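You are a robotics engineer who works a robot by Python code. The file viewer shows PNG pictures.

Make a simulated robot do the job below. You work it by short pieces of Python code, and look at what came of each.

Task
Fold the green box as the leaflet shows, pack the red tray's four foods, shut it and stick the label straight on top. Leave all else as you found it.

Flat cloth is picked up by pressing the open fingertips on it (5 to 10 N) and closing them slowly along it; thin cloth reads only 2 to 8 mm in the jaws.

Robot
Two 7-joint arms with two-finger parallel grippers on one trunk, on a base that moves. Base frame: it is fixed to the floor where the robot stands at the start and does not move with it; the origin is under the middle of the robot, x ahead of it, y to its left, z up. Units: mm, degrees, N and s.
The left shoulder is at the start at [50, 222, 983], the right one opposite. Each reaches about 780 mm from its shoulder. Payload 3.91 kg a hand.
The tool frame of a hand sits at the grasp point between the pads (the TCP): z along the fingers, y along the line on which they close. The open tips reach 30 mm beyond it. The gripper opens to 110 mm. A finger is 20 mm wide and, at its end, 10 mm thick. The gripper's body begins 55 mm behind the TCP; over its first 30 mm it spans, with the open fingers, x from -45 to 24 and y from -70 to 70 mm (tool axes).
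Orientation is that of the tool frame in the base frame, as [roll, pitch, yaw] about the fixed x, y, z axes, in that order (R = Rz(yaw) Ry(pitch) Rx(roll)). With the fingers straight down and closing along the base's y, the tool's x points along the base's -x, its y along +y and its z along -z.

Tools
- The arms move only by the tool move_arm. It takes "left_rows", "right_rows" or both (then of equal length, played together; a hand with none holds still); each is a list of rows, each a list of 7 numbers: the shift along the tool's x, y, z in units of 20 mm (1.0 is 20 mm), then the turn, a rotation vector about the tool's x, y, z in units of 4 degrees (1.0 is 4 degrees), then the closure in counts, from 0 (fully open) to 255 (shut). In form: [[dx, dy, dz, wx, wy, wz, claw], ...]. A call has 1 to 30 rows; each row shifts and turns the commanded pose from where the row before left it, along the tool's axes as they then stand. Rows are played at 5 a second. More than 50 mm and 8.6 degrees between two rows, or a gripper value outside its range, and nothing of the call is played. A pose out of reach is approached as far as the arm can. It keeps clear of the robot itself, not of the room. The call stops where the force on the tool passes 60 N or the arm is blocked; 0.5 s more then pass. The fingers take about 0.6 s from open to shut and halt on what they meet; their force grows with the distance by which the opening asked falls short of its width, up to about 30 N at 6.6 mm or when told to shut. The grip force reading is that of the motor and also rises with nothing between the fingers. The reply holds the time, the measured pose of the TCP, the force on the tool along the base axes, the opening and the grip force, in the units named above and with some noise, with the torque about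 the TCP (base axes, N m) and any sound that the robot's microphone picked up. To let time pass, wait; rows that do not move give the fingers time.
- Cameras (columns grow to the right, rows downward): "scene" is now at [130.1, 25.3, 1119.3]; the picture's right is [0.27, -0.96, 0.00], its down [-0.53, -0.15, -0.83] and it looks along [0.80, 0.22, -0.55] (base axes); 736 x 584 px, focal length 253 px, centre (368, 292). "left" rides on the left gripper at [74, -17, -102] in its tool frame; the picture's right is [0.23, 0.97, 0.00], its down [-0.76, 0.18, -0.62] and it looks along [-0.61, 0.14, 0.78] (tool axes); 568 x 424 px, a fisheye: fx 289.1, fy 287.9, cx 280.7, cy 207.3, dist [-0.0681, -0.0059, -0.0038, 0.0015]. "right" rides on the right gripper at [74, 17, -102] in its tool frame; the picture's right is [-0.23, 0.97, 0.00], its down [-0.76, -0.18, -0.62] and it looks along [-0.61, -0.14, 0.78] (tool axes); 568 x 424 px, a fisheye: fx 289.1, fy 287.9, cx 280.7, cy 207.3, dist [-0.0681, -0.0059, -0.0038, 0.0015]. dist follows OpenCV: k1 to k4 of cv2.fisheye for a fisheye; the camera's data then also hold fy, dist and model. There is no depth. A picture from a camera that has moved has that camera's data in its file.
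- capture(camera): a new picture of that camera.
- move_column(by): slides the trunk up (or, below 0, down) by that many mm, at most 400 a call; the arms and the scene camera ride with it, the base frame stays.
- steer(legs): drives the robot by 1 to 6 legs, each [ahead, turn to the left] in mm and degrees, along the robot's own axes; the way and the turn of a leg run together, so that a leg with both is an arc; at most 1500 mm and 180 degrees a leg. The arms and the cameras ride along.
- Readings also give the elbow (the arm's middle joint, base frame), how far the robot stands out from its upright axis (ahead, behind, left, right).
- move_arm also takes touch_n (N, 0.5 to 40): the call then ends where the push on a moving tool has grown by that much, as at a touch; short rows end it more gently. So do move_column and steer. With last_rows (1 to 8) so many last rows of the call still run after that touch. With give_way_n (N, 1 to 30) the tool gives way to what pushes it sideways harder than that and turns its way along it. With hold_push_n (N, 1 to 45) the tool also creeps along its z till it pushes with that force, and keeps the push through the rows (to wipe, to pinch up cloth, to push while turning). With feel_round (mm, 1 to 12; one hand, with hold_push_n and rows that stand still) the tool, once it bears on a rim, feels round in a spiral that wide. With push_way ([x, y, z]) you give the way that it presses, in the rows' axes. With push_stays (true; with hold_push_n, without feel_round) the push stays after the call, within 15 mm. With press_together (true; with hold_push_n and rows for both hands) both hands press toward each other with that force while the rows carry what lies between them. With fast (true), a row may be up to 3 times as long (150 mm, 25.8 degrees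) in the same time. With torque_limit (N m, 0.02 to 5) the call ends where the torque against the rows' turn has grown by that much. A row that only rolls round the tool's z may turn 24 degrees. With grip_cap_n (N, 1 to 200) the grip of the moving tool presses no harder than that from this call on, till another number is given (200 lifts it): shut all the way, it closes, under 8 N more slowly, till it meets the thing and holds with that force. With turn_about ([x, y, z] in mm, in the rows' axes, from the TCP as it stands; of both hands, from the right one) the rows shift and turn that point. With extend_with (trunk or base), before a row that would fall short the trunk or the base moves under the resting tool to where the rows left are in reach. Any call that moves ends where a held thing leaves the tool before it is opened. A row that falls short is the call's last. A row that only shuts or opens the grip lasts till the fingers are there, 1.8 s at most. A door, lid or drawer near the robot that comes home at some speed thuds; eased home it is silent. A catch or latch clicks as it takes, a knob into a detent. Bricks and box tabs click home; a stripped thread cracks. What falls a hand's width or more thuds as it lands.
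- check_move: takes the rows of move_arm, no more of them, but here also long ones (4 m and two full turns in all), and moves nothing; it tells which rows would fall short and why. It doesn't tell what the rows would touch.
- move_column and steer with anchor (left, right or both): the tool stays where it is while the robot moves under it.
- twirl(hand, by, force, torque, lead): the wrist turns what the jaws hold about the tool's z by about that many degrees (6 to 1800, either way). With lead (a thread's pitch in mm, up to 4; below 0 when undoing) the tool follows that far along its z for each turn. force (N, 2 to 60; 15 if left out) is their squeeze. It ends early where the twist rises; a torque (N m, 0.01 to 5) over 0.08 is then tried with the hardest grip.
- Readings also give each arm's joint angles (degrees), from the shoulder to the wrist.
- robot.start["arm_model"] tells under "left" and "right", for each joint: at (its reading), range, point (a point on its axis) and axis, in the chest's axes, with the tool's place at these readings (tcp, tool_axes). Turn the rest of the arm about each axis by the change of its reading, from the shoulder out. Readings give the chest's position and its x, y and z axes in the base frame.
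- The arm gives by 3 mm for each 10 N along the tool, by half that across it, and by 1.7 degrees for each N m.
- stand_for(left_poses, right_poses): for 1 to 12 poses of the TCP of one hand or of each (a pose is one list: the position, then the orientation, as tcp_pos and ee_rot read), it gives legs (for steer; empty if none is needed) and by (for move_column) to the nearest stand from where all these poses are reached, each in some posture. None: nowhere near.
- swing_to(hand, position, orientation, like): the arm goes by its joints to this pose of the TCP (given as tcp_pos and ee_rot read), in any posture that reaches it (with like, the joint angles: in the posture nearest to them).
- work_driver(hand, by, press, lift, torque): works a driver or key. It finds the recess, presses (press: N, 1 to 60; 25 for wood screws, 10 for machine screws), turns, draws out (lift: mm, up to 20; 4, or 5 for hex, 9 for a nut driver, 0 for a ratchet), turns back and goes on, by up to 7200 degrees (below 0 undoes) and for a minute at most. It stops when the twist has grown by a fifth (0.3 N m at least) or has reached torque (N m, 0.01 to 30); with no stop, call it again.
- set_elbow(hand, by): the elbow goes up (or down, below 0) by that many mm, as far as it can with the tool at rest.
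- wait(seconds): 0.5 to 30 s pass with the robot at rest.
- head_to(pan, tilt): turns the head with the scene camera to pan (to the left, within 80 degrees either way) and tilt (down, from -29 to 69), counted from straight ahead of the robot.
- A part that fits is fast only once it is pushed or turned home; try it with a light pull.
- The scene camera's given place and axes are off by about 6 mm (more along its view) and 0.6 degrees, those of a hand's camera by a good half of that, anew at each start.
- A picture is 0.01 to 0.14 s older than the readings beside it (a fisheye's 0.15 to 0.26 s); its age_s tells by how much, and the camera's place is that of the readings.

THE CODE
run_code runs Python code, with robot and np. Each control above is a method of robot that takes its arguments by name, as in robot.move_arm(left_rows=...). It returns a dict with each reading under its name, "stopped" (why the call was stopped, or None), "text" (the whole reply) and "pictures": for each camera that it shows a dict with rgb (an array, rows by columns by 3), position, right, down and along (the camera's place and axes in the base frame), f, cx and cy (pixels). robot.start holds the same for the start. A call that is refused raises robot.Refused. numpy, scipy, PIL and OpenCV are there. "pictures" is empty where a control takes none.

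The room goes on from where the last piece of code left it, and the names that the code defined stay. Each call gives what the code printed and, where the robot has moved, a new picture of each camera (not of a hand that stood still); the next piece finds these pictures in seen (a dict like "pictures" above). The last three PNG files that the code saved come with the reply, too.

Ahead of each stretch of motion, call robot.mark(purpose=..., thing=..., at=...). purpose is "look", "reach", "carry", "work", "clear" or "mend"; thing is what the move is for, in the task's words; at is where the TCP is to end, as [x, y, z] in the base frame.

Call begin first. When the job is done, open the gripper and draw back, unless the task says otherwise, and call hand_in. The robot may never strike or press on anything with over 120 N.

Request:
begin()

```text
The code runs in /workdir/runs/start0.
time_s: 0.0
left_tcp_pos: [352.7, 264.0, 1003.4]
left_ee_rot: [-180.0, 0.0, 180.0]
left_wrist_force: [-1.2, -0.8, 0.3]
left_moment: [-0.01, -0.01, 0.03]
left_gripper_width: 110.5
left_finger_force: 0.1
left_joint angles: [117.2, 59.5, -80.7, 109.3, 115.8, -115.2, 56.8]
left_elbow: [197.7, 468.0, 1063.0]
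right_tcp_pos: [401.3, -41.2, 1050.0]
right_ee_rot: [180.0, 0.0, 180.0]
right_wrist_force: [-0.4, 0.1, -0.9]
right_moment: [-0.01, -0.01, 0.02]
right_gripper_width: 110.2
right_finger_force: 0.0
right_joint angles: [118.0, 16.4, -77.9, 80.9, -64.7, 112.5, -107.5]
right_elbow: [304.2, -287.7, 1122.6]
trunk travel left (down, up): [-225.0, 257.0]
robot x, y, heading: [-0.3, 1.5, 0.2]
stands out: [446.0, 293.0, 534.0, 354.0]
chest position: [0.4, -1.4, 982.4]
chest axes: [[1.0, 0.0, 0.0], [0.0, 1.0, 0.0], [0.0, 0.0, 1.0]]
head pan, tilt: [15.6, 33.6]
at 0 s; pictures: scene, right, left
```

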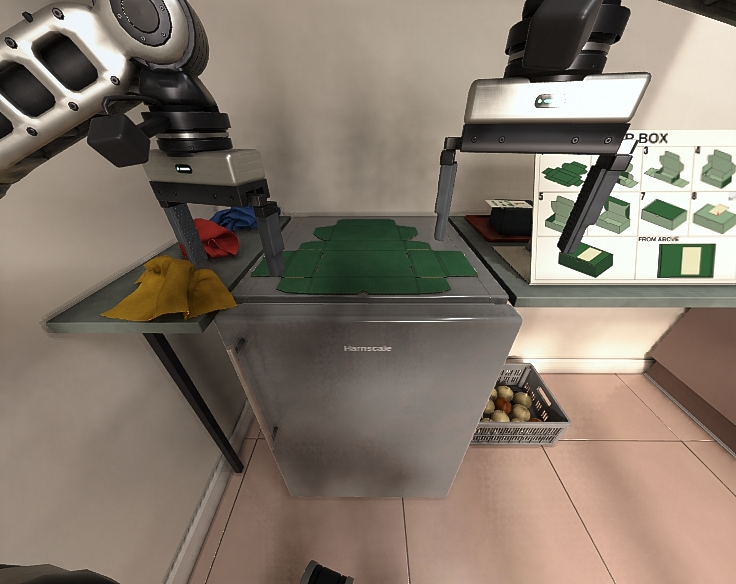

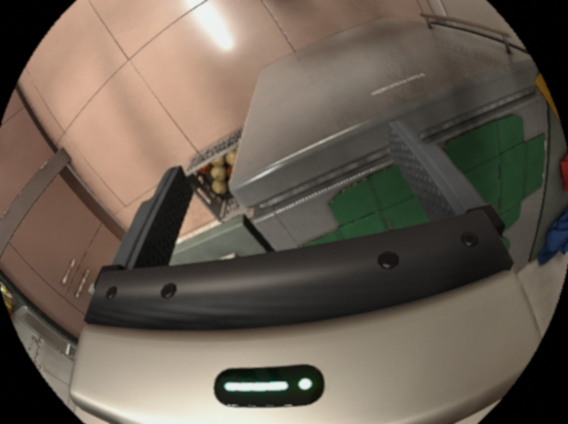

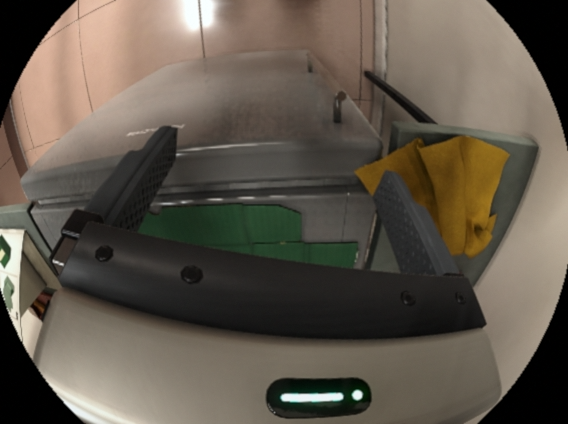

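```python
import numpy as np, cv2
from PIL import Image
s=robot.start
print(s.keys())
for k,v in s['pictures'].items():
    print(k,{a:(b if a!='rgb' else b.shape) for a,b in v.items()})
print(s['arm_model'])
def crop(p,x0,y0,x1,y1,k,name):
    rgb=p['rgb'] if isinstance(p,dict) else p
    im=Image.fromarray(np.asarray(rgb).astype(np.uint8)).crop((x0,y0,x1,y1)).resize((int((x1-x0)*k),int((y1-y0)*k)),Image.LANCZOS)
    im.save(name)
p=s['pictures']['scene']
crop(p,500,110,736,310,5,'a.png')
crop(p,220,190,540,320,4,'b.png')
```

```text
dict_keys(['stopped', 'text', 'time_s', 'left_tcp_pos', 'left_ee_rot', 'left_wrist_force', 'left_moment', 'left_gripper_width', 'left_finger_force', 'left_joint angles', 'left_elbow', 'right_tcp_pos', 'right_ee_rot', 'right_wrist_force', 'right_moment', 'right_gripper_width', 'right_finger_force', 'right_joint angles', 'right_elbow', 'trunk travel left (down, up)', 'robot x, y, heading', 'stands out', 'chest position', 'chest axes', 'head pan, tilt', 'pictures', 'arm_model'])
scene {'position': array([ 130.1,   25.3, 1119.3]), 'right': array([ 0.2697, -0.9629,  0.    ]), 'down': array([-0.5332, -0.1494, -0.8327]), 'along': array([ 0.8018,  0.2246, -0.5538]), 'f': 252.6, 'cx': 368.0, 'cy': 292.0, 'age_s': 0.112, 'rgb': (584, 736, 3)}
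right {'position': array([ 325.9,  -26.1, 1153.6]), 'right': array([2.265e-01, 9.740e-01, 1.000e-04]), 'down': array([ 0.7618, -0.1772,  0.6231]), 'along': array([ 0.6069, -0.1411, -0.7821]), 'f': 289.1, 'cx': 280.7, 'cy': 207.3, 'fy': 287.9, 'dist': array([-0.0681, -0.0059, -0.0038,  0.0015]), 'model': 'fisheye', 'age_s': 0.223, 'rgb': (424, 568, 3)}
left {'position': array([ 279.5,  246.9, 1105.6]), 'right': array([-2.264e-01,  9.741e-01, -4.000e-04]), 'down': array([0.7616, 0.1772, 0.6233]), 'along': array([ 0.6072,  0.1409, -0.782 ]), 'f': 289.1, 'cx': 280.7, 'cy': 207.3, 'fy': 287.9, 'dist': array([-0.0681, -0.0059, -0.0038,  0.0015]), 'model': 'fisheye', 'age_s': 0.193, 'rgb': (424, 568, 3)}
{'left': {'at': [117.21, 59.54, -80.74, 109.34, 115.81, -115.17, 56.83], 'range': [[-66.0, 170.0], [-23.0, 147.0], [-147.0, 147.0], [2.0, 144.0], [-164.0, 164.0], [-115.0, 115.0], [-172.0, 172.0]], 'point': [[50.0, 157.8, 0.0], [50.0, 222.2, 0.0], [90.3, 299.2, 20.7], [197.8, 468.8, 79.6], [256.5, 411.9, 126.7], [353.5, 263.5, 210.0], [353.5, 263.5, 155.0]], 'axis': [[0.0, -1.0, 0.0], [-0.4572, 0.0, 0.8893], [-0.4509, -0.862, -0.2318], [0.5747, -0.0816, -0.8143], [-0.4951, 0.7576, -0.4254], [-0.8368, -0.5475, -0.0009], [-0.0008, -0.0004, 1.0]], 'slides': [False, False, False, False, False, False, False], 'tcp': [353.6, 263.6, 20.0], 'tool_axes': [[-1.0, -0.0004, -0.0008], [-0.0004, 1.0, 0.0004], [0.0008, 0.0004, -1.0]]}, 'right': {'at': [117.97, 16.39, -77.88, 80.87, -64.74, 112.47, -107.48], 'range': [[-66.0, 170.0], [-23.0, 147.0], [-147.0, 147.0], [2.0, 144.0], [-164.0, 164.0], [-115.0, 115.0], [-172.0, 172.0]], 'point': [[50.0, -157.8, 0.0], [50.0, -222.2, 0.0], [125.6, -247.4, 40.2], [305.1, -287.5, 140.2], [346.9, -214.8, 183.3], [401.4, -42.2, 258.2], [401.4, -42.2, 203.2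]], 'axis': [[0.0, -1.0, 0.0], [0.4689, 0.0, -0.8832], [0.8473, -0.2822, 0.4499], [-0.5108, -0.2015, 0.8357], [0.2778, 0.8813, 0.3823], [-0.9537, 0.3006, 0.0001], [-0.0001, 0.0001, -1.0]], 'slides': [False, False, False, False, False, False, False], 'tcp': [401.3, -42.2, 68.2], 'tool_axes': [[-1.0, 0.0002, 0.0001], [0.0002, 1.0, 0.0001], [-0.0001, 0.0001, -1.0]]}}
at 0 s; pictures: a.png, b.png
```

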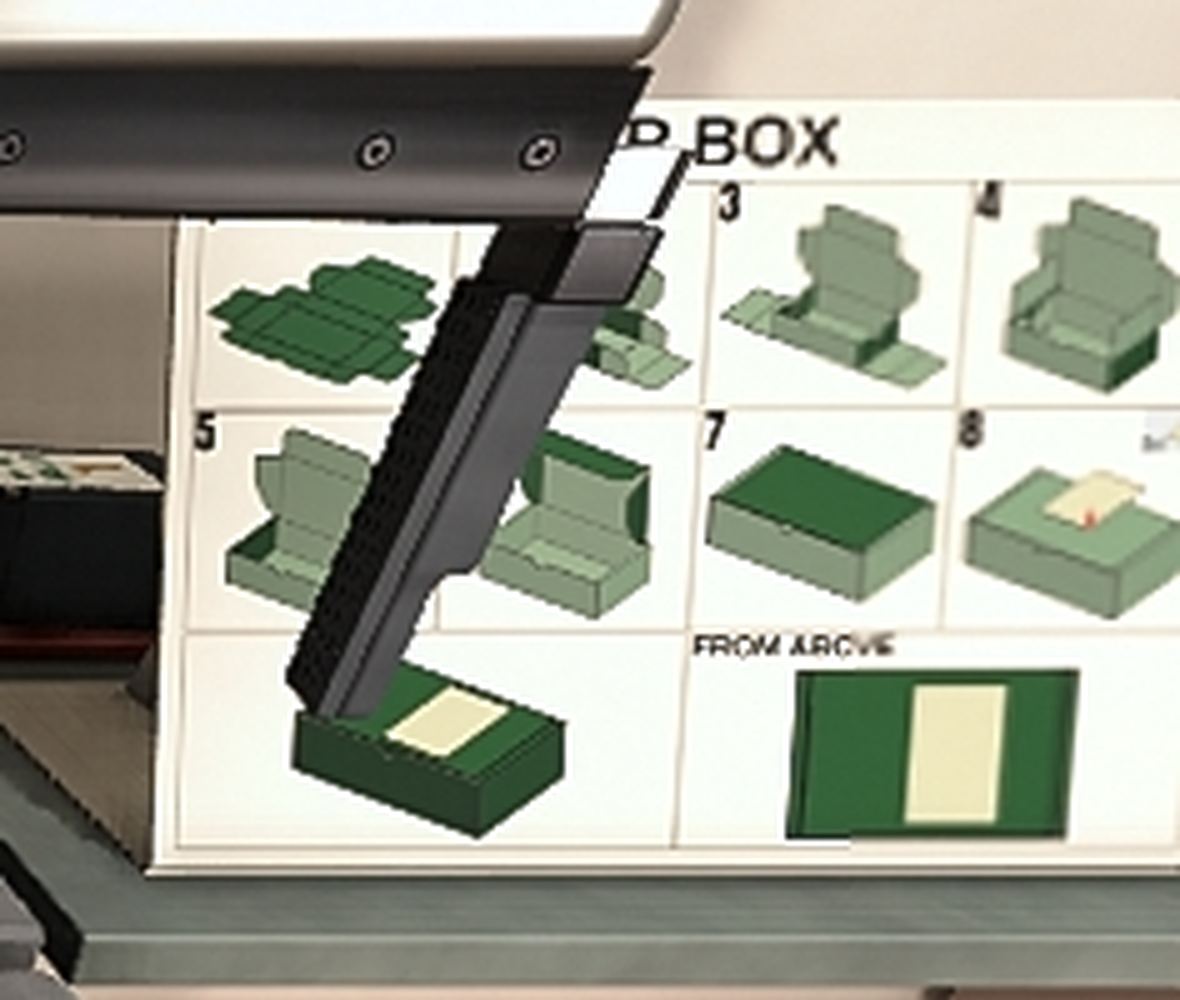

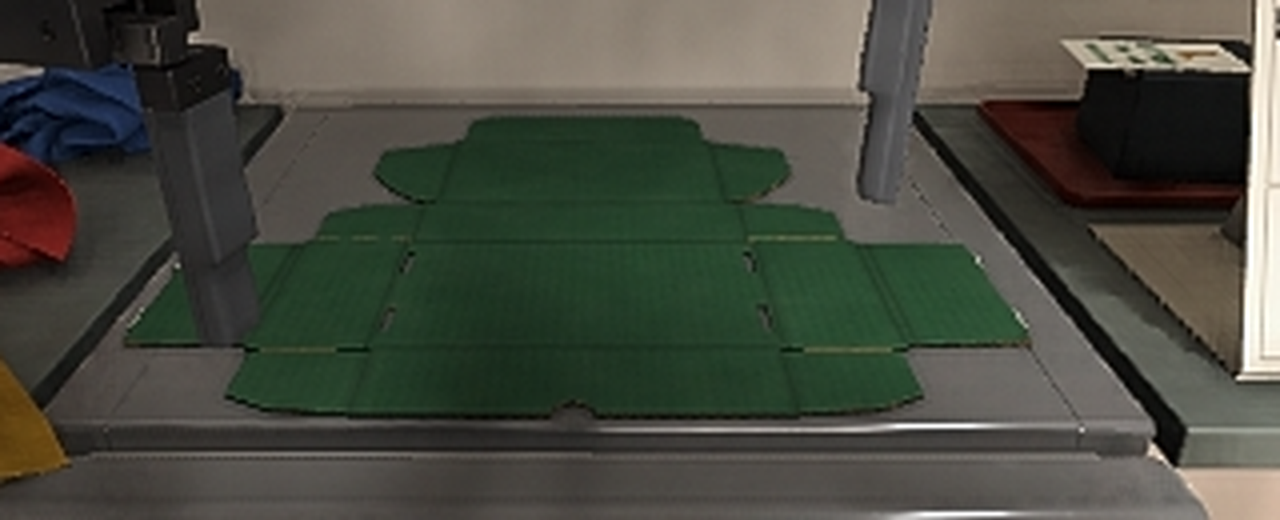

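```python
P0=robot.start['pictures']
robot.mark(purpose="look",thing="leaflet and red tray",at=[401,-41,1050])
r=robot.head_to(pan=-25,tilt=25)
print(r['text'])
p=robot.capture(camera="scene")
print(p.keys())
P1=p['pictures']['scene']
crop(P1,150,120,550,400,3,'a.png')
```

```text
time_s: 1.5
left_tcp_pos: [352.7, 264.0, 1003.4]
left_ee_rot: [-180.0, 0.0, 180.0]
left_wrist_force: [-0.3, 0.2, -0.4]
left_moment: [-0.01, 0.03, -0.02]
left_gripper_width: 110.5
left_finger_force: 0.0
left_joint angles: [117.2, 59.5, -80.7, 109.3, 115.8, -115.2, 56.8]
left_elbow: [197.7, 468.0, 1063.0]
right_tcp_pos: [401.4, -41.2, 1050.0]
right_ee_rot: [180.0, 0.0, 180.0]
right_wrist_force: [-0.6, -0.5, 0.3]
right_moment: [0.02, 0.01, -0.03]
right_gripper_width: 110.2
right_finger_force: 0.1
right_joint angles: [118.0, 16.4, -77.9, 80.9, -64.7, 112.5, -107.5]
right_elbow: [304.2, -287.7, 1122.6]
trunk travel left (down, up): [-225.0, 257.0]
robot x, y, heading: [-0.3, 1.5, 0.2]
stands out: [446.0, 293.0, 534.0, 354.0]
chest position: [0.4, -1.4, 982.4]
chest axes: [[1.0, 0.0, 0.0], [0.0, 1.0, 0.0], [0.0, 0.0, 1.0]]
head pan, tilt: [-25.0, 25.0]
dict_keys(['stopped', 'text', 'taken', 'pictures'])
at 1 s; pictures: scene, a.png
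```

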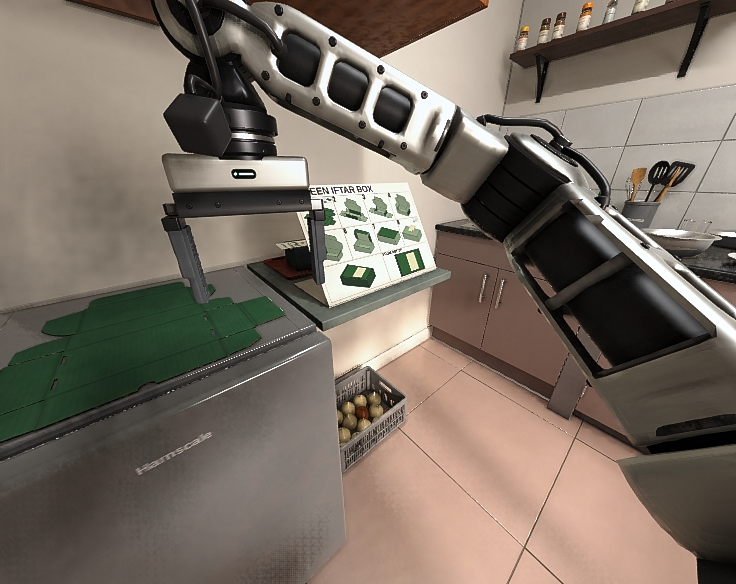

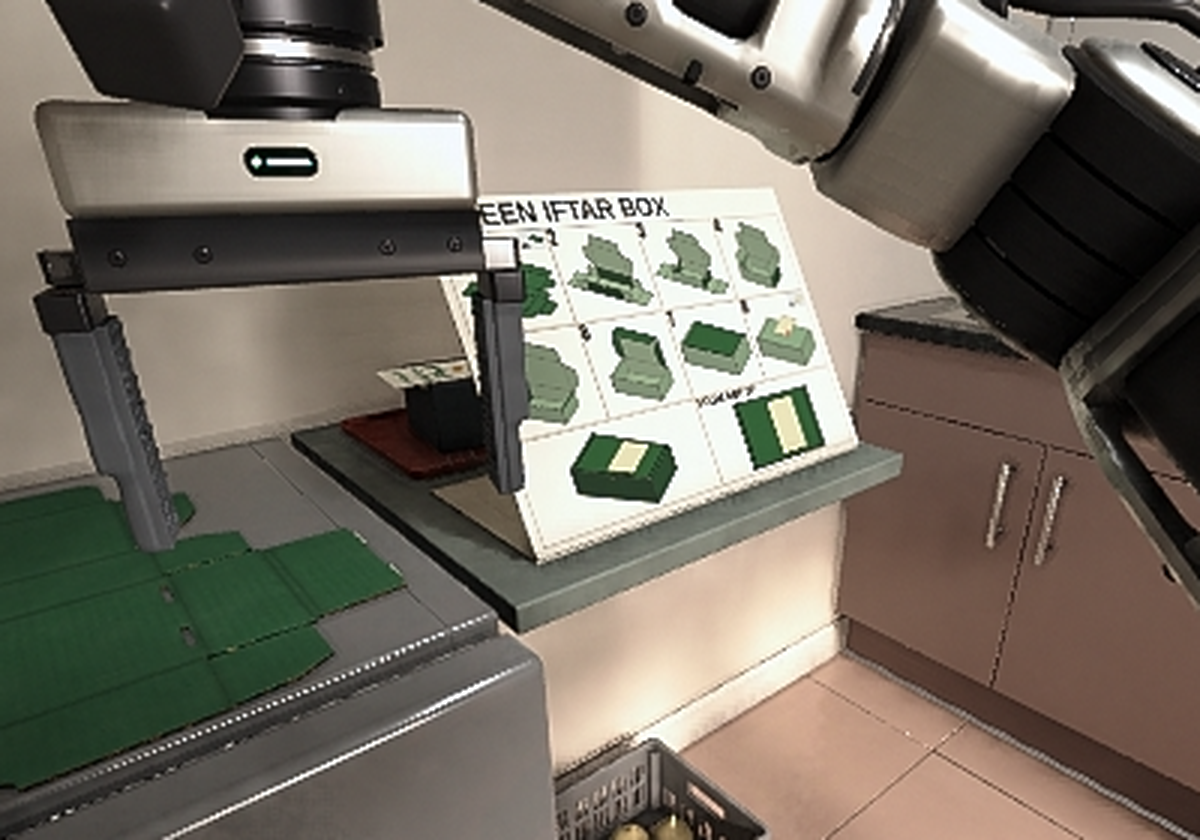

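```python
from scipy.spatial.transform import Rotation as Rot
def ray(p,u,v):
    if p.get('model')=='fisheye':
        K=np.array([[p['f'],0,p['cx']],[0,p['fy'],p['cy']],[0,0,1.]])
        xd=(u-p['cx'])/p['f']; yd=(v-p['cy'])/p['fy']; rd=np.hypot(xd,yd); k=p['dist']; th=rd
        for i in range(20):
            f=th*(1+k[0]*th**2+k[1]*th**4+k[2]*th**6+k[3]*th**8)-rd
            df=1+3*k[0]*th**2+5*k[1]*th**4+7*k[2]*th**6+9*k[3]*th**8
            th-=f/df
        c=np.array([np.sin(th)*xd/max(rd,1e-9),np.sin(th)*yd/max(rd,1e-9),np.cos(th)])
    else:
        c=np.array([(u-p['cx'])/p['f'],(v-p['cy'])/p['f'],1.])
    d=c[0]*np.array(p['right'])+c[1]*np.array(p['down'])+c[2]*np.array(p['along'])
    return np.array(p['position'],float),d/np.linalg.norm(d)
def proj(p,X):
    X=np.asarray(X,float); d=X-np.array(p['position'])
    x=d@np.array(p['right']); y=d@np.array(p['down']); z=d@np.array(p['along'])
    if p.get('model')=='fisheye':
        r=np.hypot(x,y); th=np.arctan2(r,z); k=p['dist']
        td=th*(1+k[0]*th**2+k[1]*th**4+k[2]*th**6+k[3]*th**8)
        s=td/np.maximum(r,1e-9)
        return np.stack([p['cx']+p['f']*x*s,p['cy']+p['fy']*y*s],-1)
    return np.stack([p['cx']+p['f']*x/z,p['cy']+p['f']*y/z],-1)
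def onz(p,u,v,z):
    o,d=ray(p,u,v); return o+d*(z-o[2])/d[2]
def tri(*obs):
    A=np.zeros((3,3));b=np.zeros(3);R=[]
    for p,u,v in obs:
        o,d=ray(p,u,v);M=np.eye(3)-np.outer(d,d);A+=M;b+=M@o;R.append((o,M))
    X=np.linalg.solve(A,b)
    return X,[round(float(np.linalg.norm(M@(X-o))),1) for o,M in R]
def gcrop(p,x0,y0,x1,y1,k,name,step=20,gain=1.0,gamma=1.0):
    rgb=np.asarray(p['rgb']).astype(np.float32)
    rgb=np.clip(255*(rgb*gain/255)**gamma,0,255).astype(np.uint8)
    im=np.array(Image.fromarray(rgb).crop((x0,y0,x1,y1)).resize((int((x1-x0)*k),int((y1-y0)*k)),Image.BICUBIC))
    if step:
      for x in range((x0//step+1)*step,x1,step):
        X=int((x-x0+.5)*k); cv2.line(im,(X,0),(X,8),(255,255,0),1); cv2.putText(im,str(x),(X-12,20),0,0.4,(255,255,0),1)
        for y in range((y0//step+1)*step,y1,step):
            cv2.circle(im,(X,int((y-y0+.5)*k)),1,(255,255,0),-1)
      for y in range((y0//step+1)*step,y1,step):
        Y=int((y-y0+.5)*k); cv2.line(im,(0,Y),(8,Y),(255,255,0),1); cv2.putText(im,str(y),(10,Y+4),0,0.4,(255,255,0),1)
    Image.fromarray(im).save(name)
np.set_printoptions(precision=1,suppress=True,linewidth=160)
gcrop(P0['left'],120,170,420,300,4,'a.png',gamma=0.7)
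gcrop(P0['right'],290,90,568,270,4,'b.png',gamma=0.7)
gcrop(P0['scene'],230,200,530,320,4,'c.png',gamma=0.7)
```

```text
at 1 s; pictures: a.png, b.png, c.png
```

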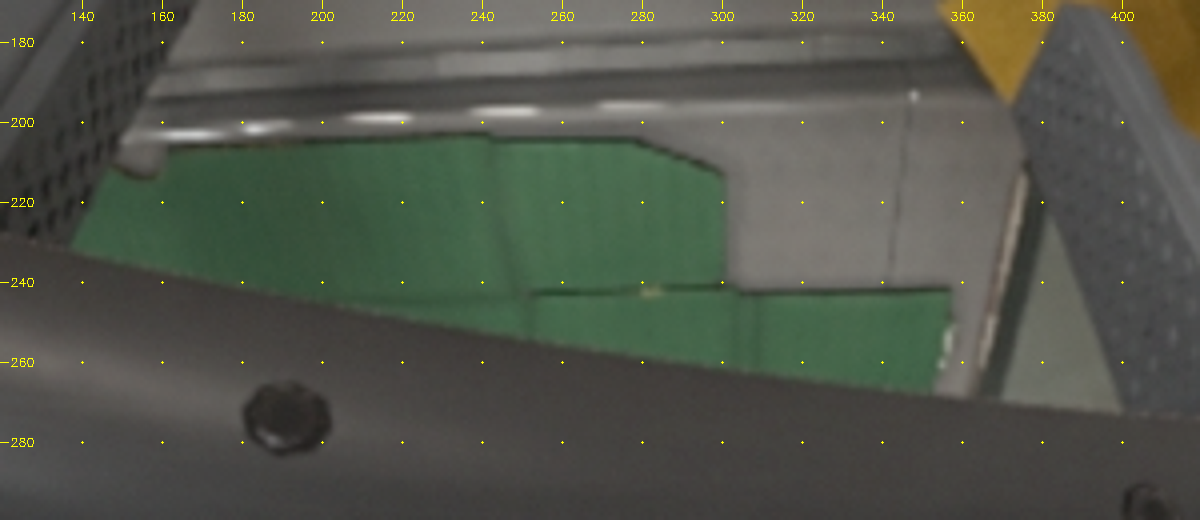

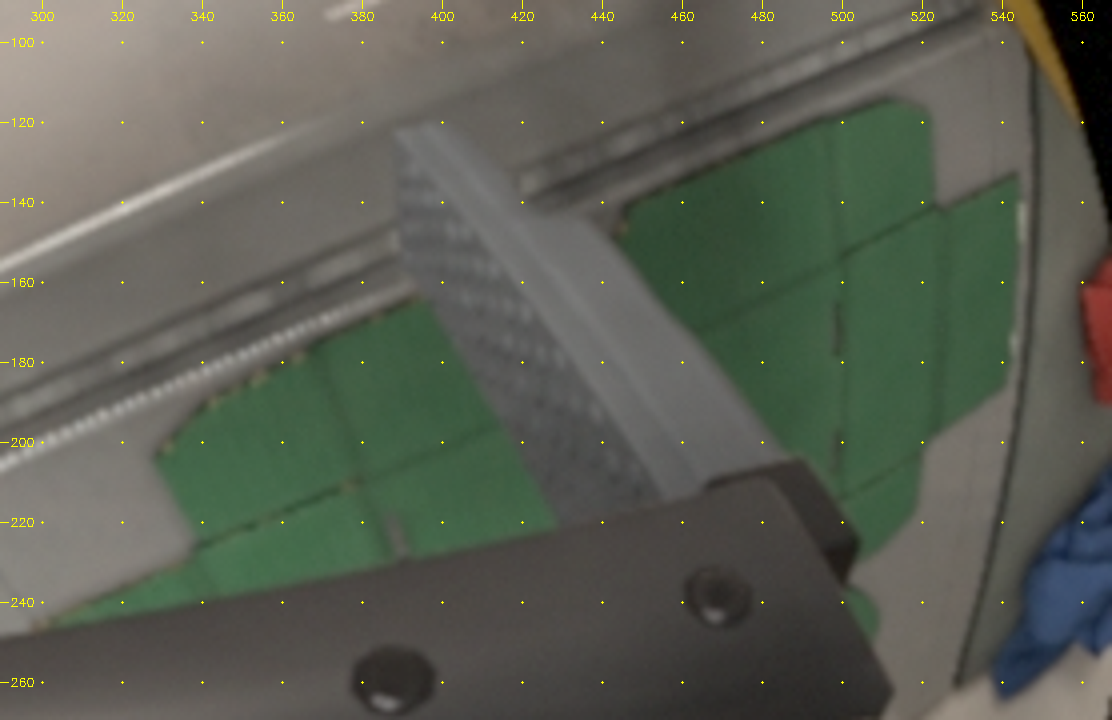

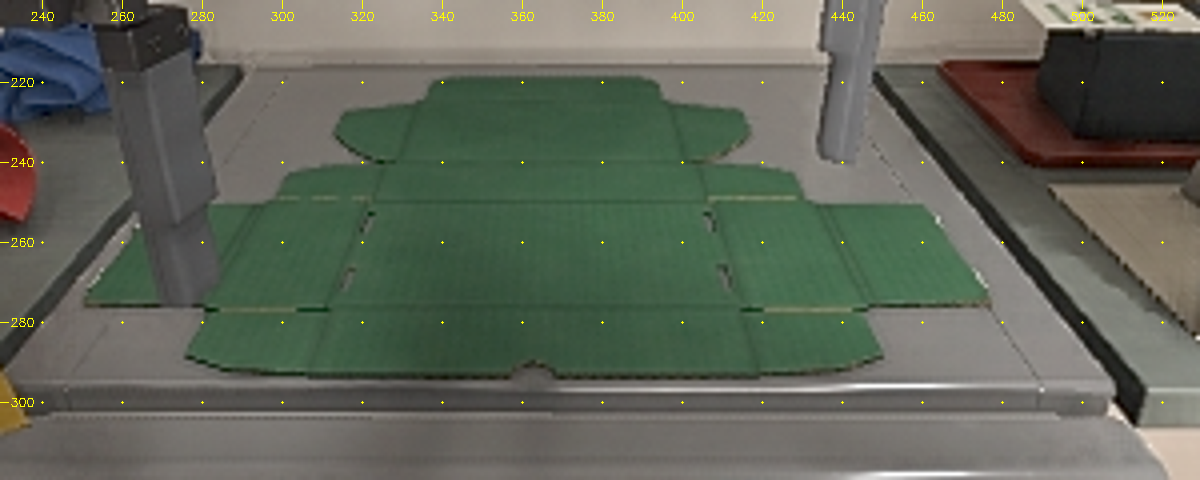

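```python
S,L,Rr=P0['scene'],P0['left'],P0['right']
print(tri((S,250.5,275.5),(L,357,241.5),(Rr,544,132.5)))
print(tri((S,276,288.5),(L,301,212),(Rr,522,118)))
print(tri((S,450,288.5),(Rr,328,204)))
print(tri((S,311.5,276.5),(L,252,243),(Rr,500,153.5)))
print(tri((S,477,275.5),(Rr,297,246)))
```

```text
(array([503. , 392.4, 856.5]), [7.1, 5.1, 4.0])
(array([474.5, 312.2, 855.3]), [5.7, 3.5, 3.4])
(array([566.3, -17.1, 855.3]), [0.7, 0.7])
(array([536.1, 266.8, 854.2]), [5.2, 3.7, 4.0])
(array([637.8, -72.3, 853. ]), [1.1, 1.1])
at 1 s; pictures: none, as the robot has not moved
```

```python
def rect(p,z,O,ang,u0,u1,v0,v1,k,name=None,gamma=0.7,step=50):
    # top view; work axes: a = ahead (ang), b = left. picture up = a, picture left = b
    c,s_=np.cos(np.radians(ang)),np.sin(np.radians(ang))
    A=np.array([c,s_,0]);B=np.array([-s_,c,0])
    aa=np.arange(u1,u0,-1/k);bb=np.arange(v1,v0,-1/k)
    X=np.array([O[0],O[1],z])+aa[:,None,None]*A+bb[None,:,None]*B
    uv=proj(p,X).astype(np.float32)
    rgb=np.asarray(p['rgb']).astype(np.float32)
    rgb=np.clip(255*(rgb/255)**gamma,0,255).astype(np.uint8)
    im=cv2.remap(rgb,uv[...,0],uv[...,1],cv2.INTER_CUBIC)
    if step:
      for a in range(int(np.ceil(u0/step))*step,int(u1),step):
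        Y=int((u1-a)*k); cv2.putText(im,str(a),(2,Y+4),0,0.4,(255,255,0),1)
        for b in range(int(np.ceil(v0/step))*step,int(v1),step):
            Xp=int((v1-b)*k); cv2.circle(im,(Xp,Y),1,(255,255,0),-1)
      for b in range(int(np.ceil(v0/step))*step,int(v1),step):
        cv2.putText(im,str(b),(int((v1-b)*k)-10,12),0,0.4,(255,255,0),1)
    if name: Image.fromarray(im).save(name)
    return im
rect(S,854,(0,0),15.6,450,1100,-330,330,1.6,'a.png')
rect(P1,854,(0,0),15.6,450,1100,-800,330,1.1,'b.png');
```

```text
at 1 s; pictures: a.png, b.png
```

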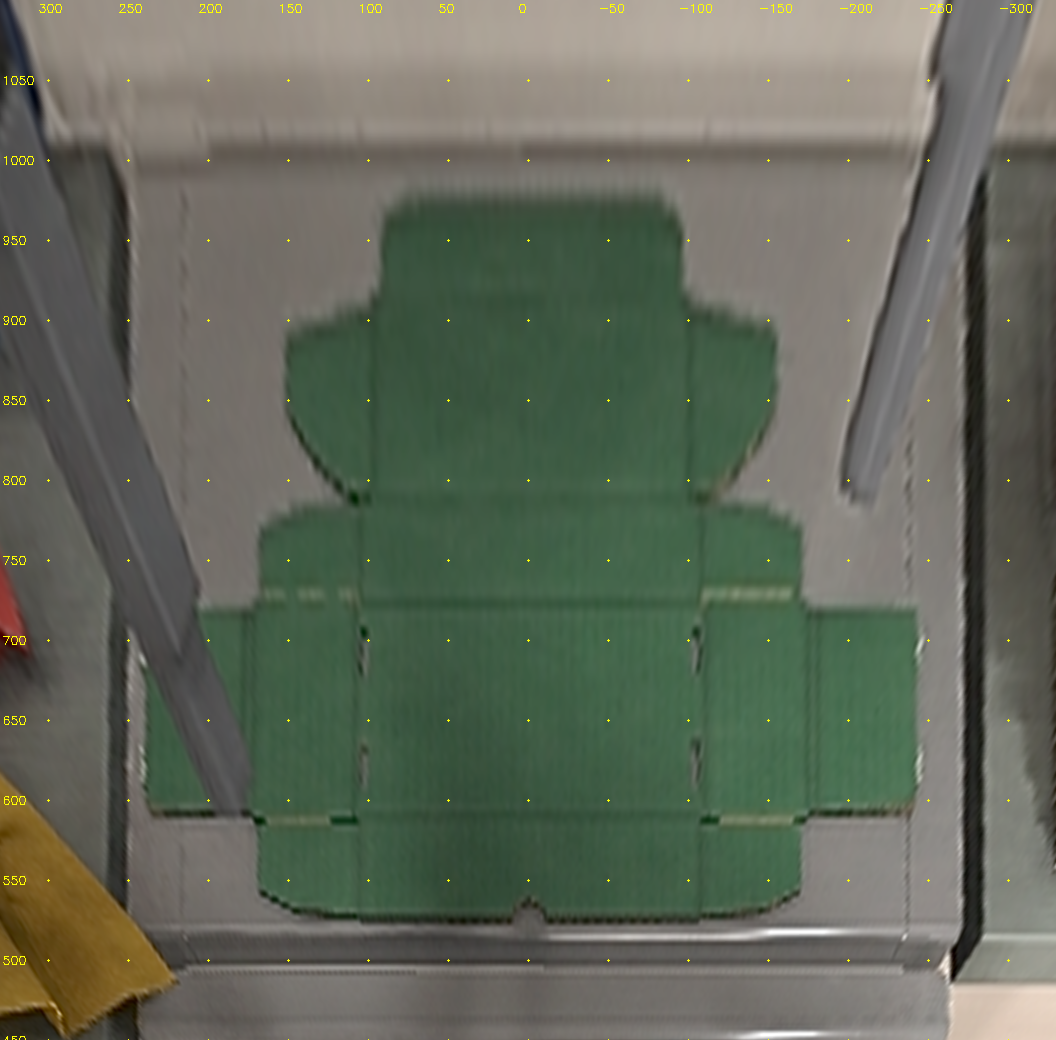

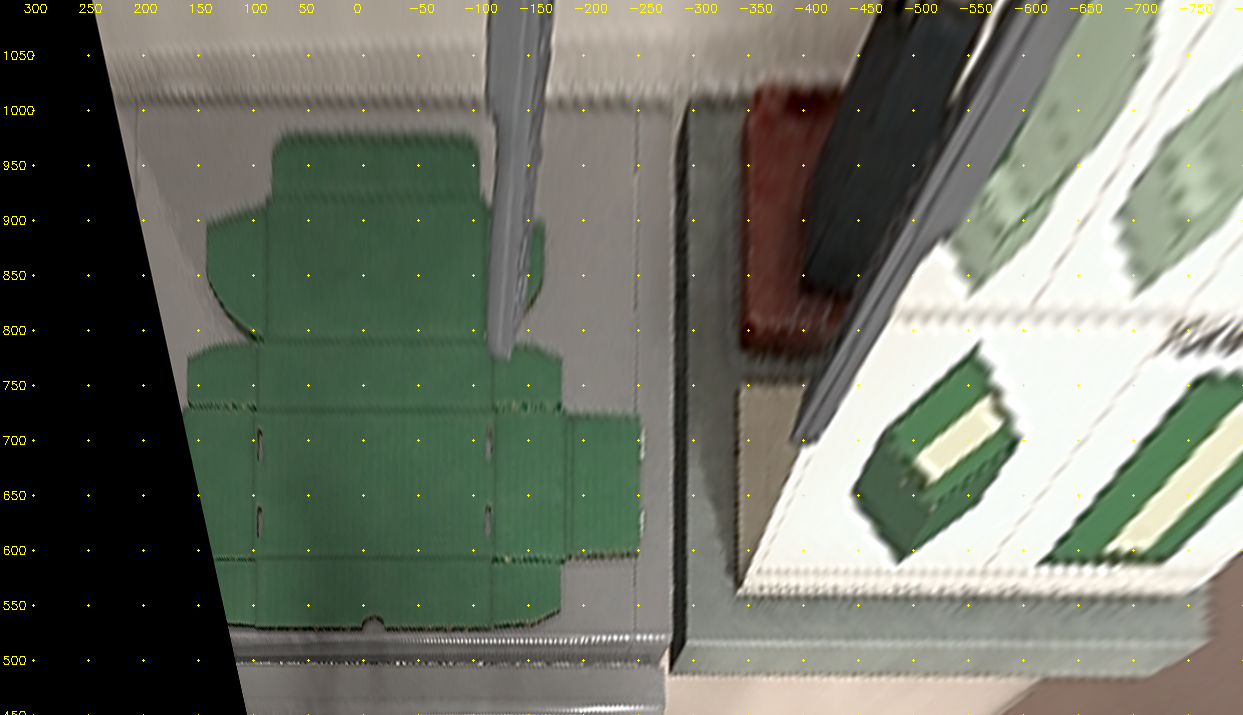

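```python
ANG=15.6
cA,sA=np.cos(np.radians(ANG)),np.sin(np.radians(ANG))
RW=np.array([[cA,-sA,0],[sA,cA,0],[0,0,1.]])
def toW(X): return np.asarray(X,float)@RW
def toB(W): return np.asarray(W,float)@RW.T
for n,(u,v,z) in dict(base1=(190,584,0),base2=(258,440,0),fr_l=(290,497,30),fr_r=(447,497,30),shelfL=(47,322,850),shelfL2=(203,323,850),door_l=(217,318,830),door_r=(521,318,830),backwall=(640,372,0),crate=(568,428,120)).items():
    print(n,toW(onz(S,u,v,z)))
for n,(u,v,z) in dict(shelfR=(450,273,850),leafR=(436,269,850),leafL=(329,306,850),cab=(432,338,0),cab2=(560,410,0)).items():
    print(n,toW(onz(P1,u,v,z)))
print(tri((S,535,153),(P1,296,209)))
gcrop(P1,0,0,736,584,1.6,'a.png',step=50)
```

```text
base1 [273.8 509.6   0. ]
base2 [677.8 457.7   0. ]
fr_l [471.4 263.2  30. ]
fr_r [ 471.9 -287.4   30. ]
shelfL [448.1 513.9 850. ]
shelfL2 [445.8 257.8 850. ]
door_l [482.8 260.1 830. ]
door_r [ 483.2 -284.3  830. ]
backwall [ 1033.2 -1484.1     0. ]
crate [ 665.8 -799.7  120. ]
shelfR [ 512.  -758.9  850. ]
leafR [ 563.1 -756.4  850. ]
leafL [ 573.8 -348.4  850. ]
cab [ 1006.6 -1485.4     0. ]
cab2 [  169.2 -1464.6     0. ]
(array([ 812.8, -155.5, 1060.6]), [8.3, 8.3])
at 1 s; pictures: a.png
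```

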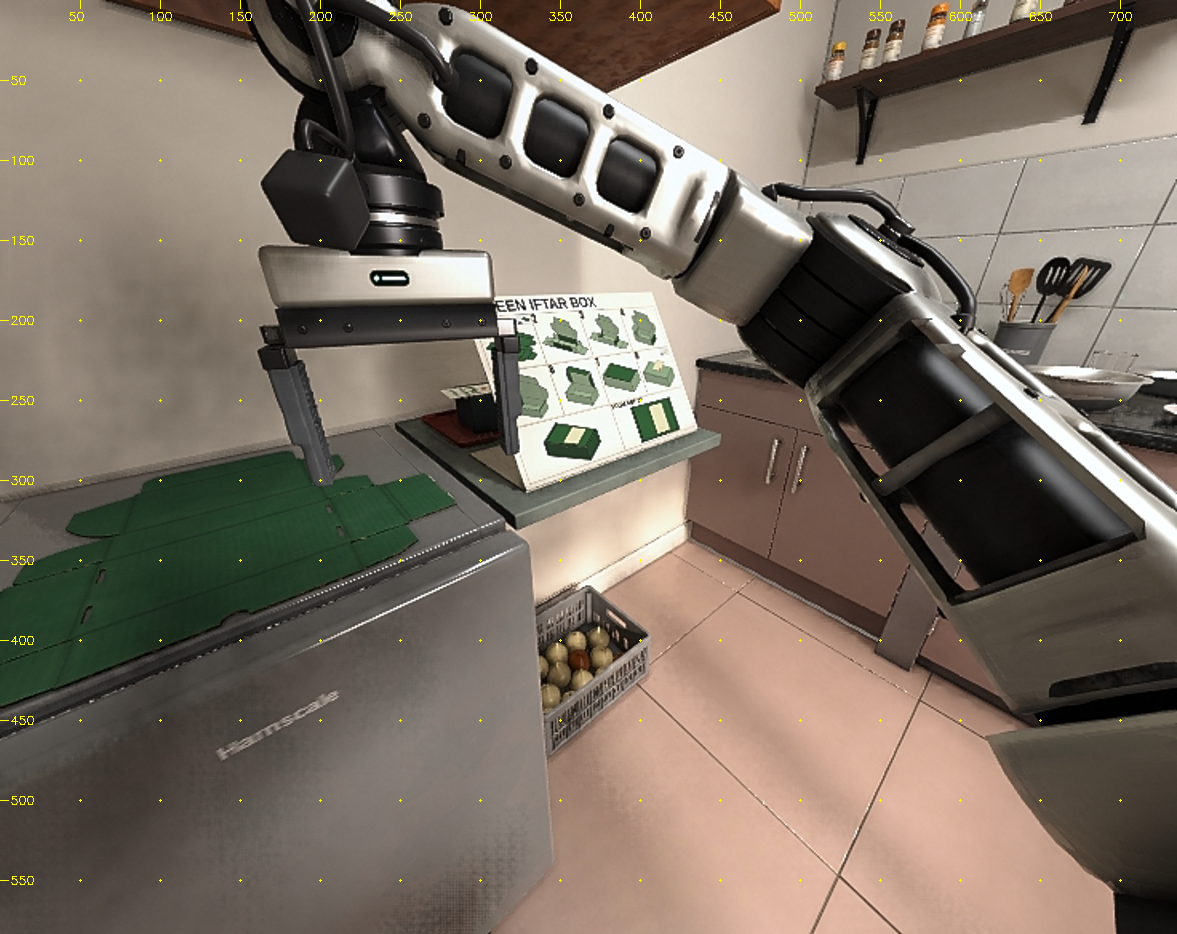

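```python
robot.mark(purpose="look",thing="leaflet and red tray",at=[401,-41,1300])
r=robot.move_column(by=250)
print(r['text'])
P2=robot.capture(camera="scene")['pictures']['scene']
gcrop(P2,180,200,520,460,3.5,'a.png',step=0)
```

```text
time_s: 5.1
left_tcp_pos: [353.9, 263.7, 1251.4]
left_ee_rot: [-180.0, 0.1, 180.0]
left_wrist_force: [0.7, 0.2, -0.8]
left_moment: [-0.02, -0.01, 0.04]
left_gripper_width: 110.5
left_finger_force: 0.1
left_joint angles: [117.3, 59.6, -80.9, 109.5, 115.8, -115.0, 56.8]
left_elbow: [198.2, 469.6, 1309.5]
right_tcp_pos: [401.4, -42.1, 1299.8]
right_ee_rot: [180.0, 0.0, 180.0]
right_wrist_force: [0.2, -0.8, -0.7]
right_moment: [0.01, 0.01, 0.02]
right_gripper_width: 110.2
right_finger_force: 0.1
right_joint angles: [117.9, 16.4, -77.8, 81.0, -64.8, 112.4, -107.4]
right_elbow: [304.2, -288.6, 1372.5]
trunk travel left (down, up): [-475.0, 7.0]
robot x, y, heading: [-0.3, 1.5, 0.2]
stands out: [446.0, 293.0, 534.0, 354.0]
chest position: [-0.1, -1.2, 1231.9]
chest axes: [[1.0, 0.0, 0.0001], [0.0, 1.0, 0.0], [-0.0001, 0.0, 1.0]]
head pan, tilt: [-25.1, 25.0]
at 5 s; pictures: scene, right, left, a.png
```

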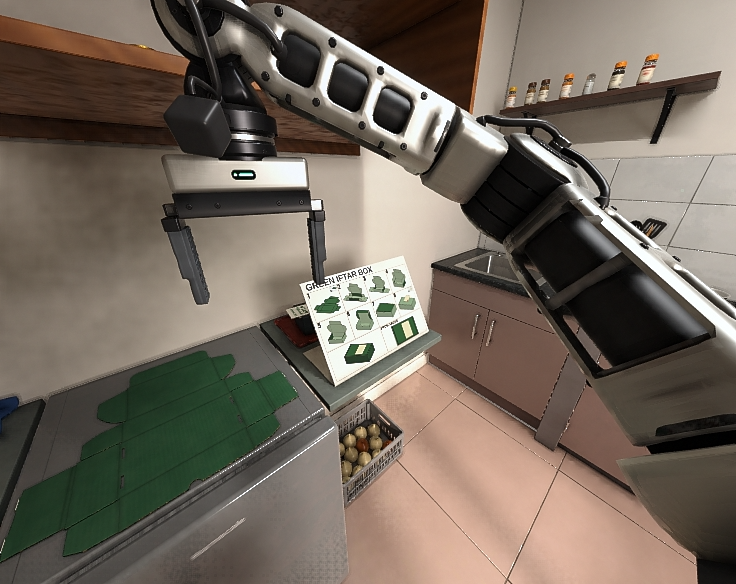

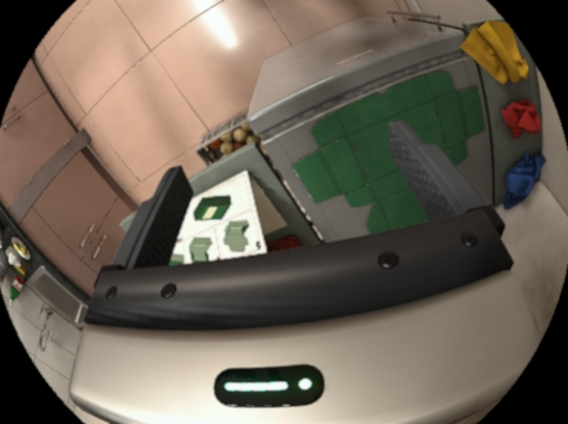

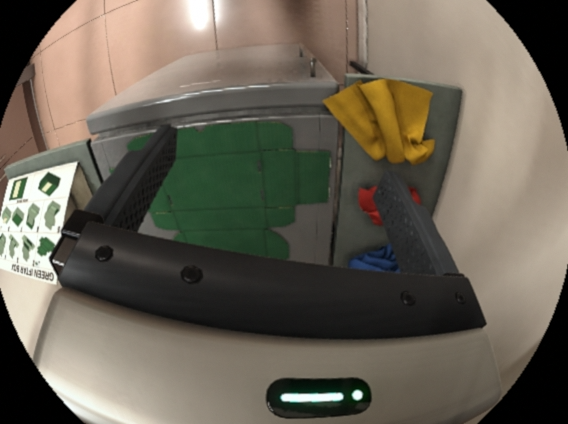

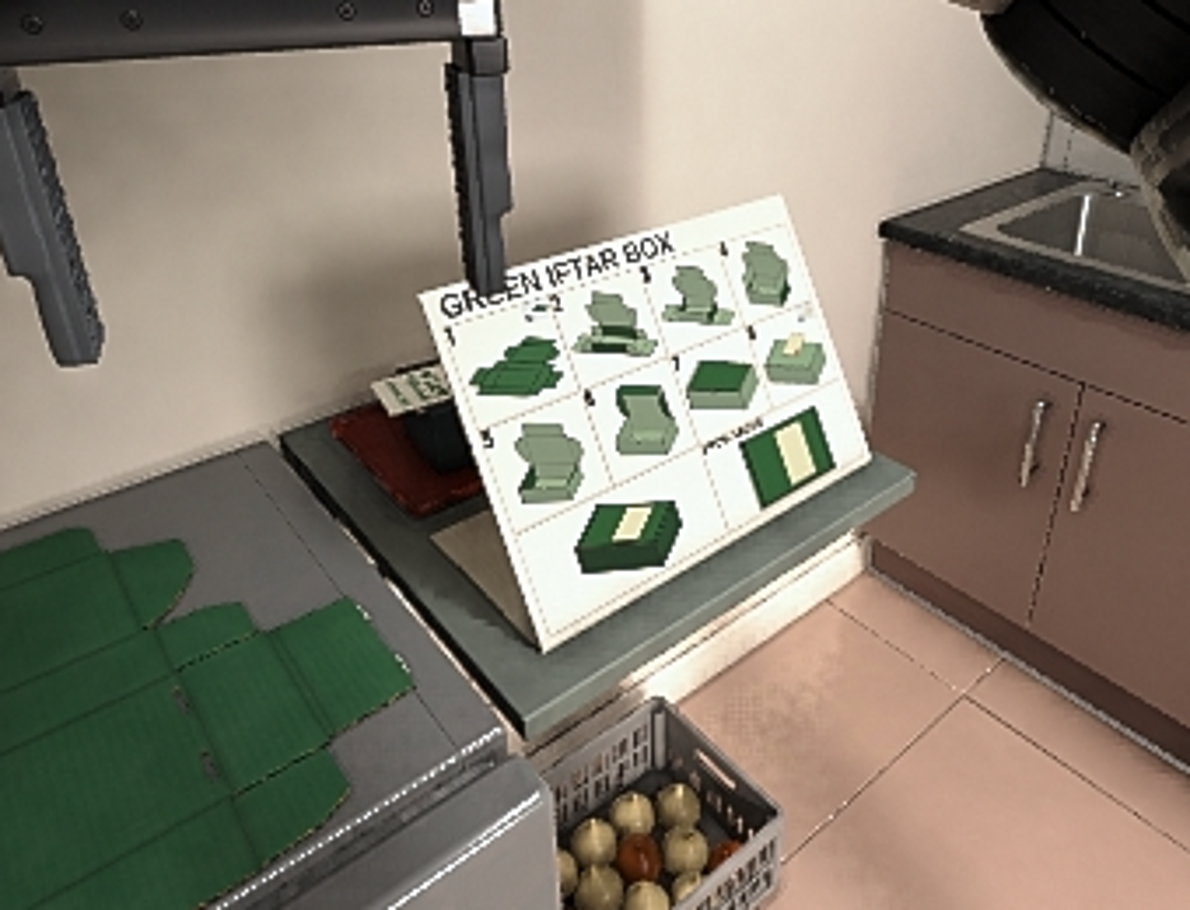

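```python
robot.mark(purpose="look",thing="red tray's foods",at=[401,-41,1300])
r=robot.head_to(pan=15.6,tilt=5)
P3=robot.capture(camera="scene")['pictures']['scene']
gcrop(P3,200,100,560,300,3.5,'a.png',step=0)
```

```text
at 7 s; pictures: scene, a.png
```

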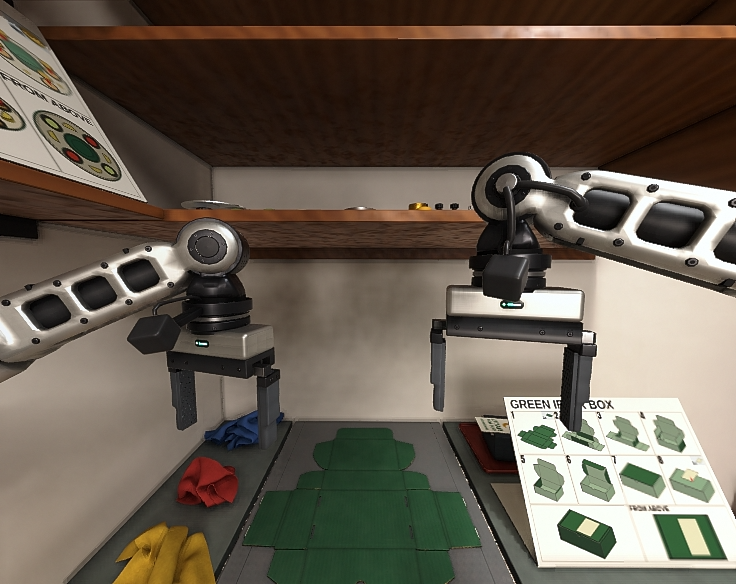

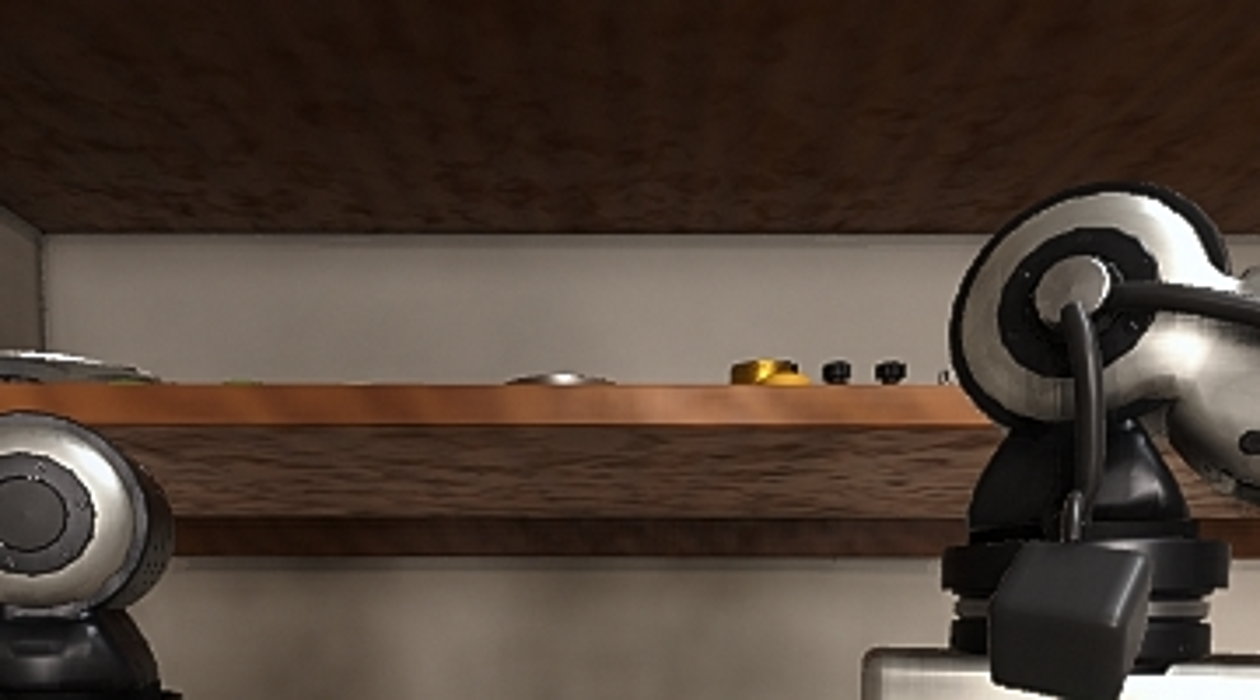

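```python
r=robot.head_to(pan=-80,tilt=35)
P4=robot.capture(camera="scene")['pictures']['scene']
gcrop(P3,470,385,736,584,4.5,'a.png',step=0)
```

```text
at 9 s; pictures: scene, a.png
```

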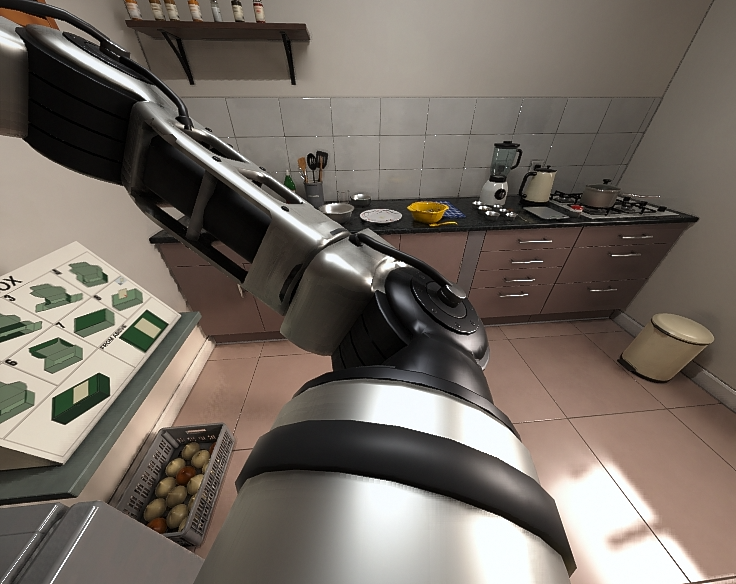

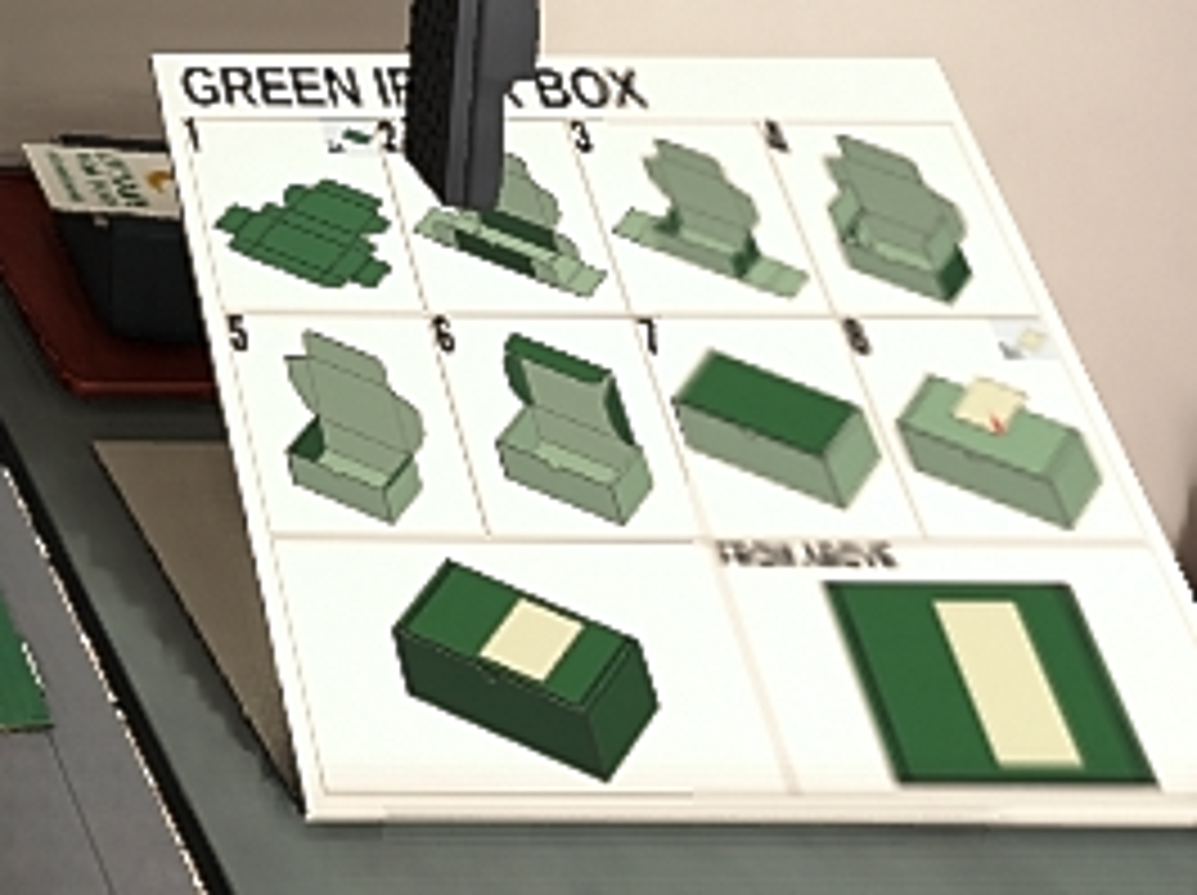

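```python
def tw(*o):
    X,e=tri(*o); return toW(X),e
TL=tw((P2,299.5,284),(P3,503.5,397),(S,535,130));print('TL',TL, tw((P2,299.5,284),(P3,503.5,397)))
TR=tw((P2,403,256),(P3,678,398),(P1,408,183),(P4,79,241));print('TR',TR)
BL=tw((P2,335,386),(P3,538,568),(P1,329,306),(P4,62,464),(S,529,284));print('BL',BL)
BR=tw((P2,429,332),(P1,436,269),(P4,182,314));print('BR',BR)
print('label corner',tw((S,485.5,200),(P3,475,417),(P2,286,310),(P1,276,243)))
print('label corner2',tw((S,492,207),(P3,482,432),(P2,291,319),(P1,279,249)))
print('tray corner',tw((S,486,240),(P3,485,472),(P2,299,347),(P1,288,279)))
# wall shelf: right end lower front corner
print('shelf',tw((P1,488,7),(P2,473,113)))
```

```text
TL (array([ 728.3, -345.5, 1108.2]), [5.6, 2.2, 3.4]) (array([ 797.7, -382.2, 1073.5]), [0.8, 0.8])
TR (array([ 729. , -782.6, 1101.6]), [2.5, 7.0, 4.6, 11.0])
BL (array([ 577.8, -349.4,  841.8]), [1.6, 7.1, 5.6, 8.6, 4.2])
BR (array([ 574. , -781.6,  838.4]), [3.5, 5.2, 7.2])
label corner (array([ 948.7, -380. ,  921.8]), [2.8, 6.0, 4.6, 5.6])
label corner2 (array([ 870.2, -364.3,  922.3]), [1.4, 2.4, 3.1, 2.1])
tray corner (array([ 808.1, -349.6,  844.7]), [5.5, 3.9, 6.9, 3.0])
shelf (array([ 643.1, -980. , 1563.6]), [0.8, 0.8])
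at 9 s; pictures: none, as the robot has not moved
```

```python
robot.mark(purpose="look",thing="green box",at=[401,-41,1300])
r=robot.head_to(pan=0,tilt=55)
P5=robot.capture(camera="scene")['pictures']['scene']
def warp(p,quad,name,k=3):
    H=cv2.getPerspectiveTransform(np.float32(quad),np.float32([[0,0],[435*k,0],[435*k,304*k],[0,304*k]]))
    im=cv2.warpPerspective(np.asarray(p['rgb']),H,(435*k,304*k),flags=cv2.INTER_LANCZOS4)
    Image.fromarray(im).save(name)
br=proj(P3,toB([575,-785,841]));print(br)
warp(P3,[(503.5,397),(678,398),(778,569),(538,568)],'a.png')
```

```text
[768.1 569.7]
at 11 s; pictures: scene, a.png
```

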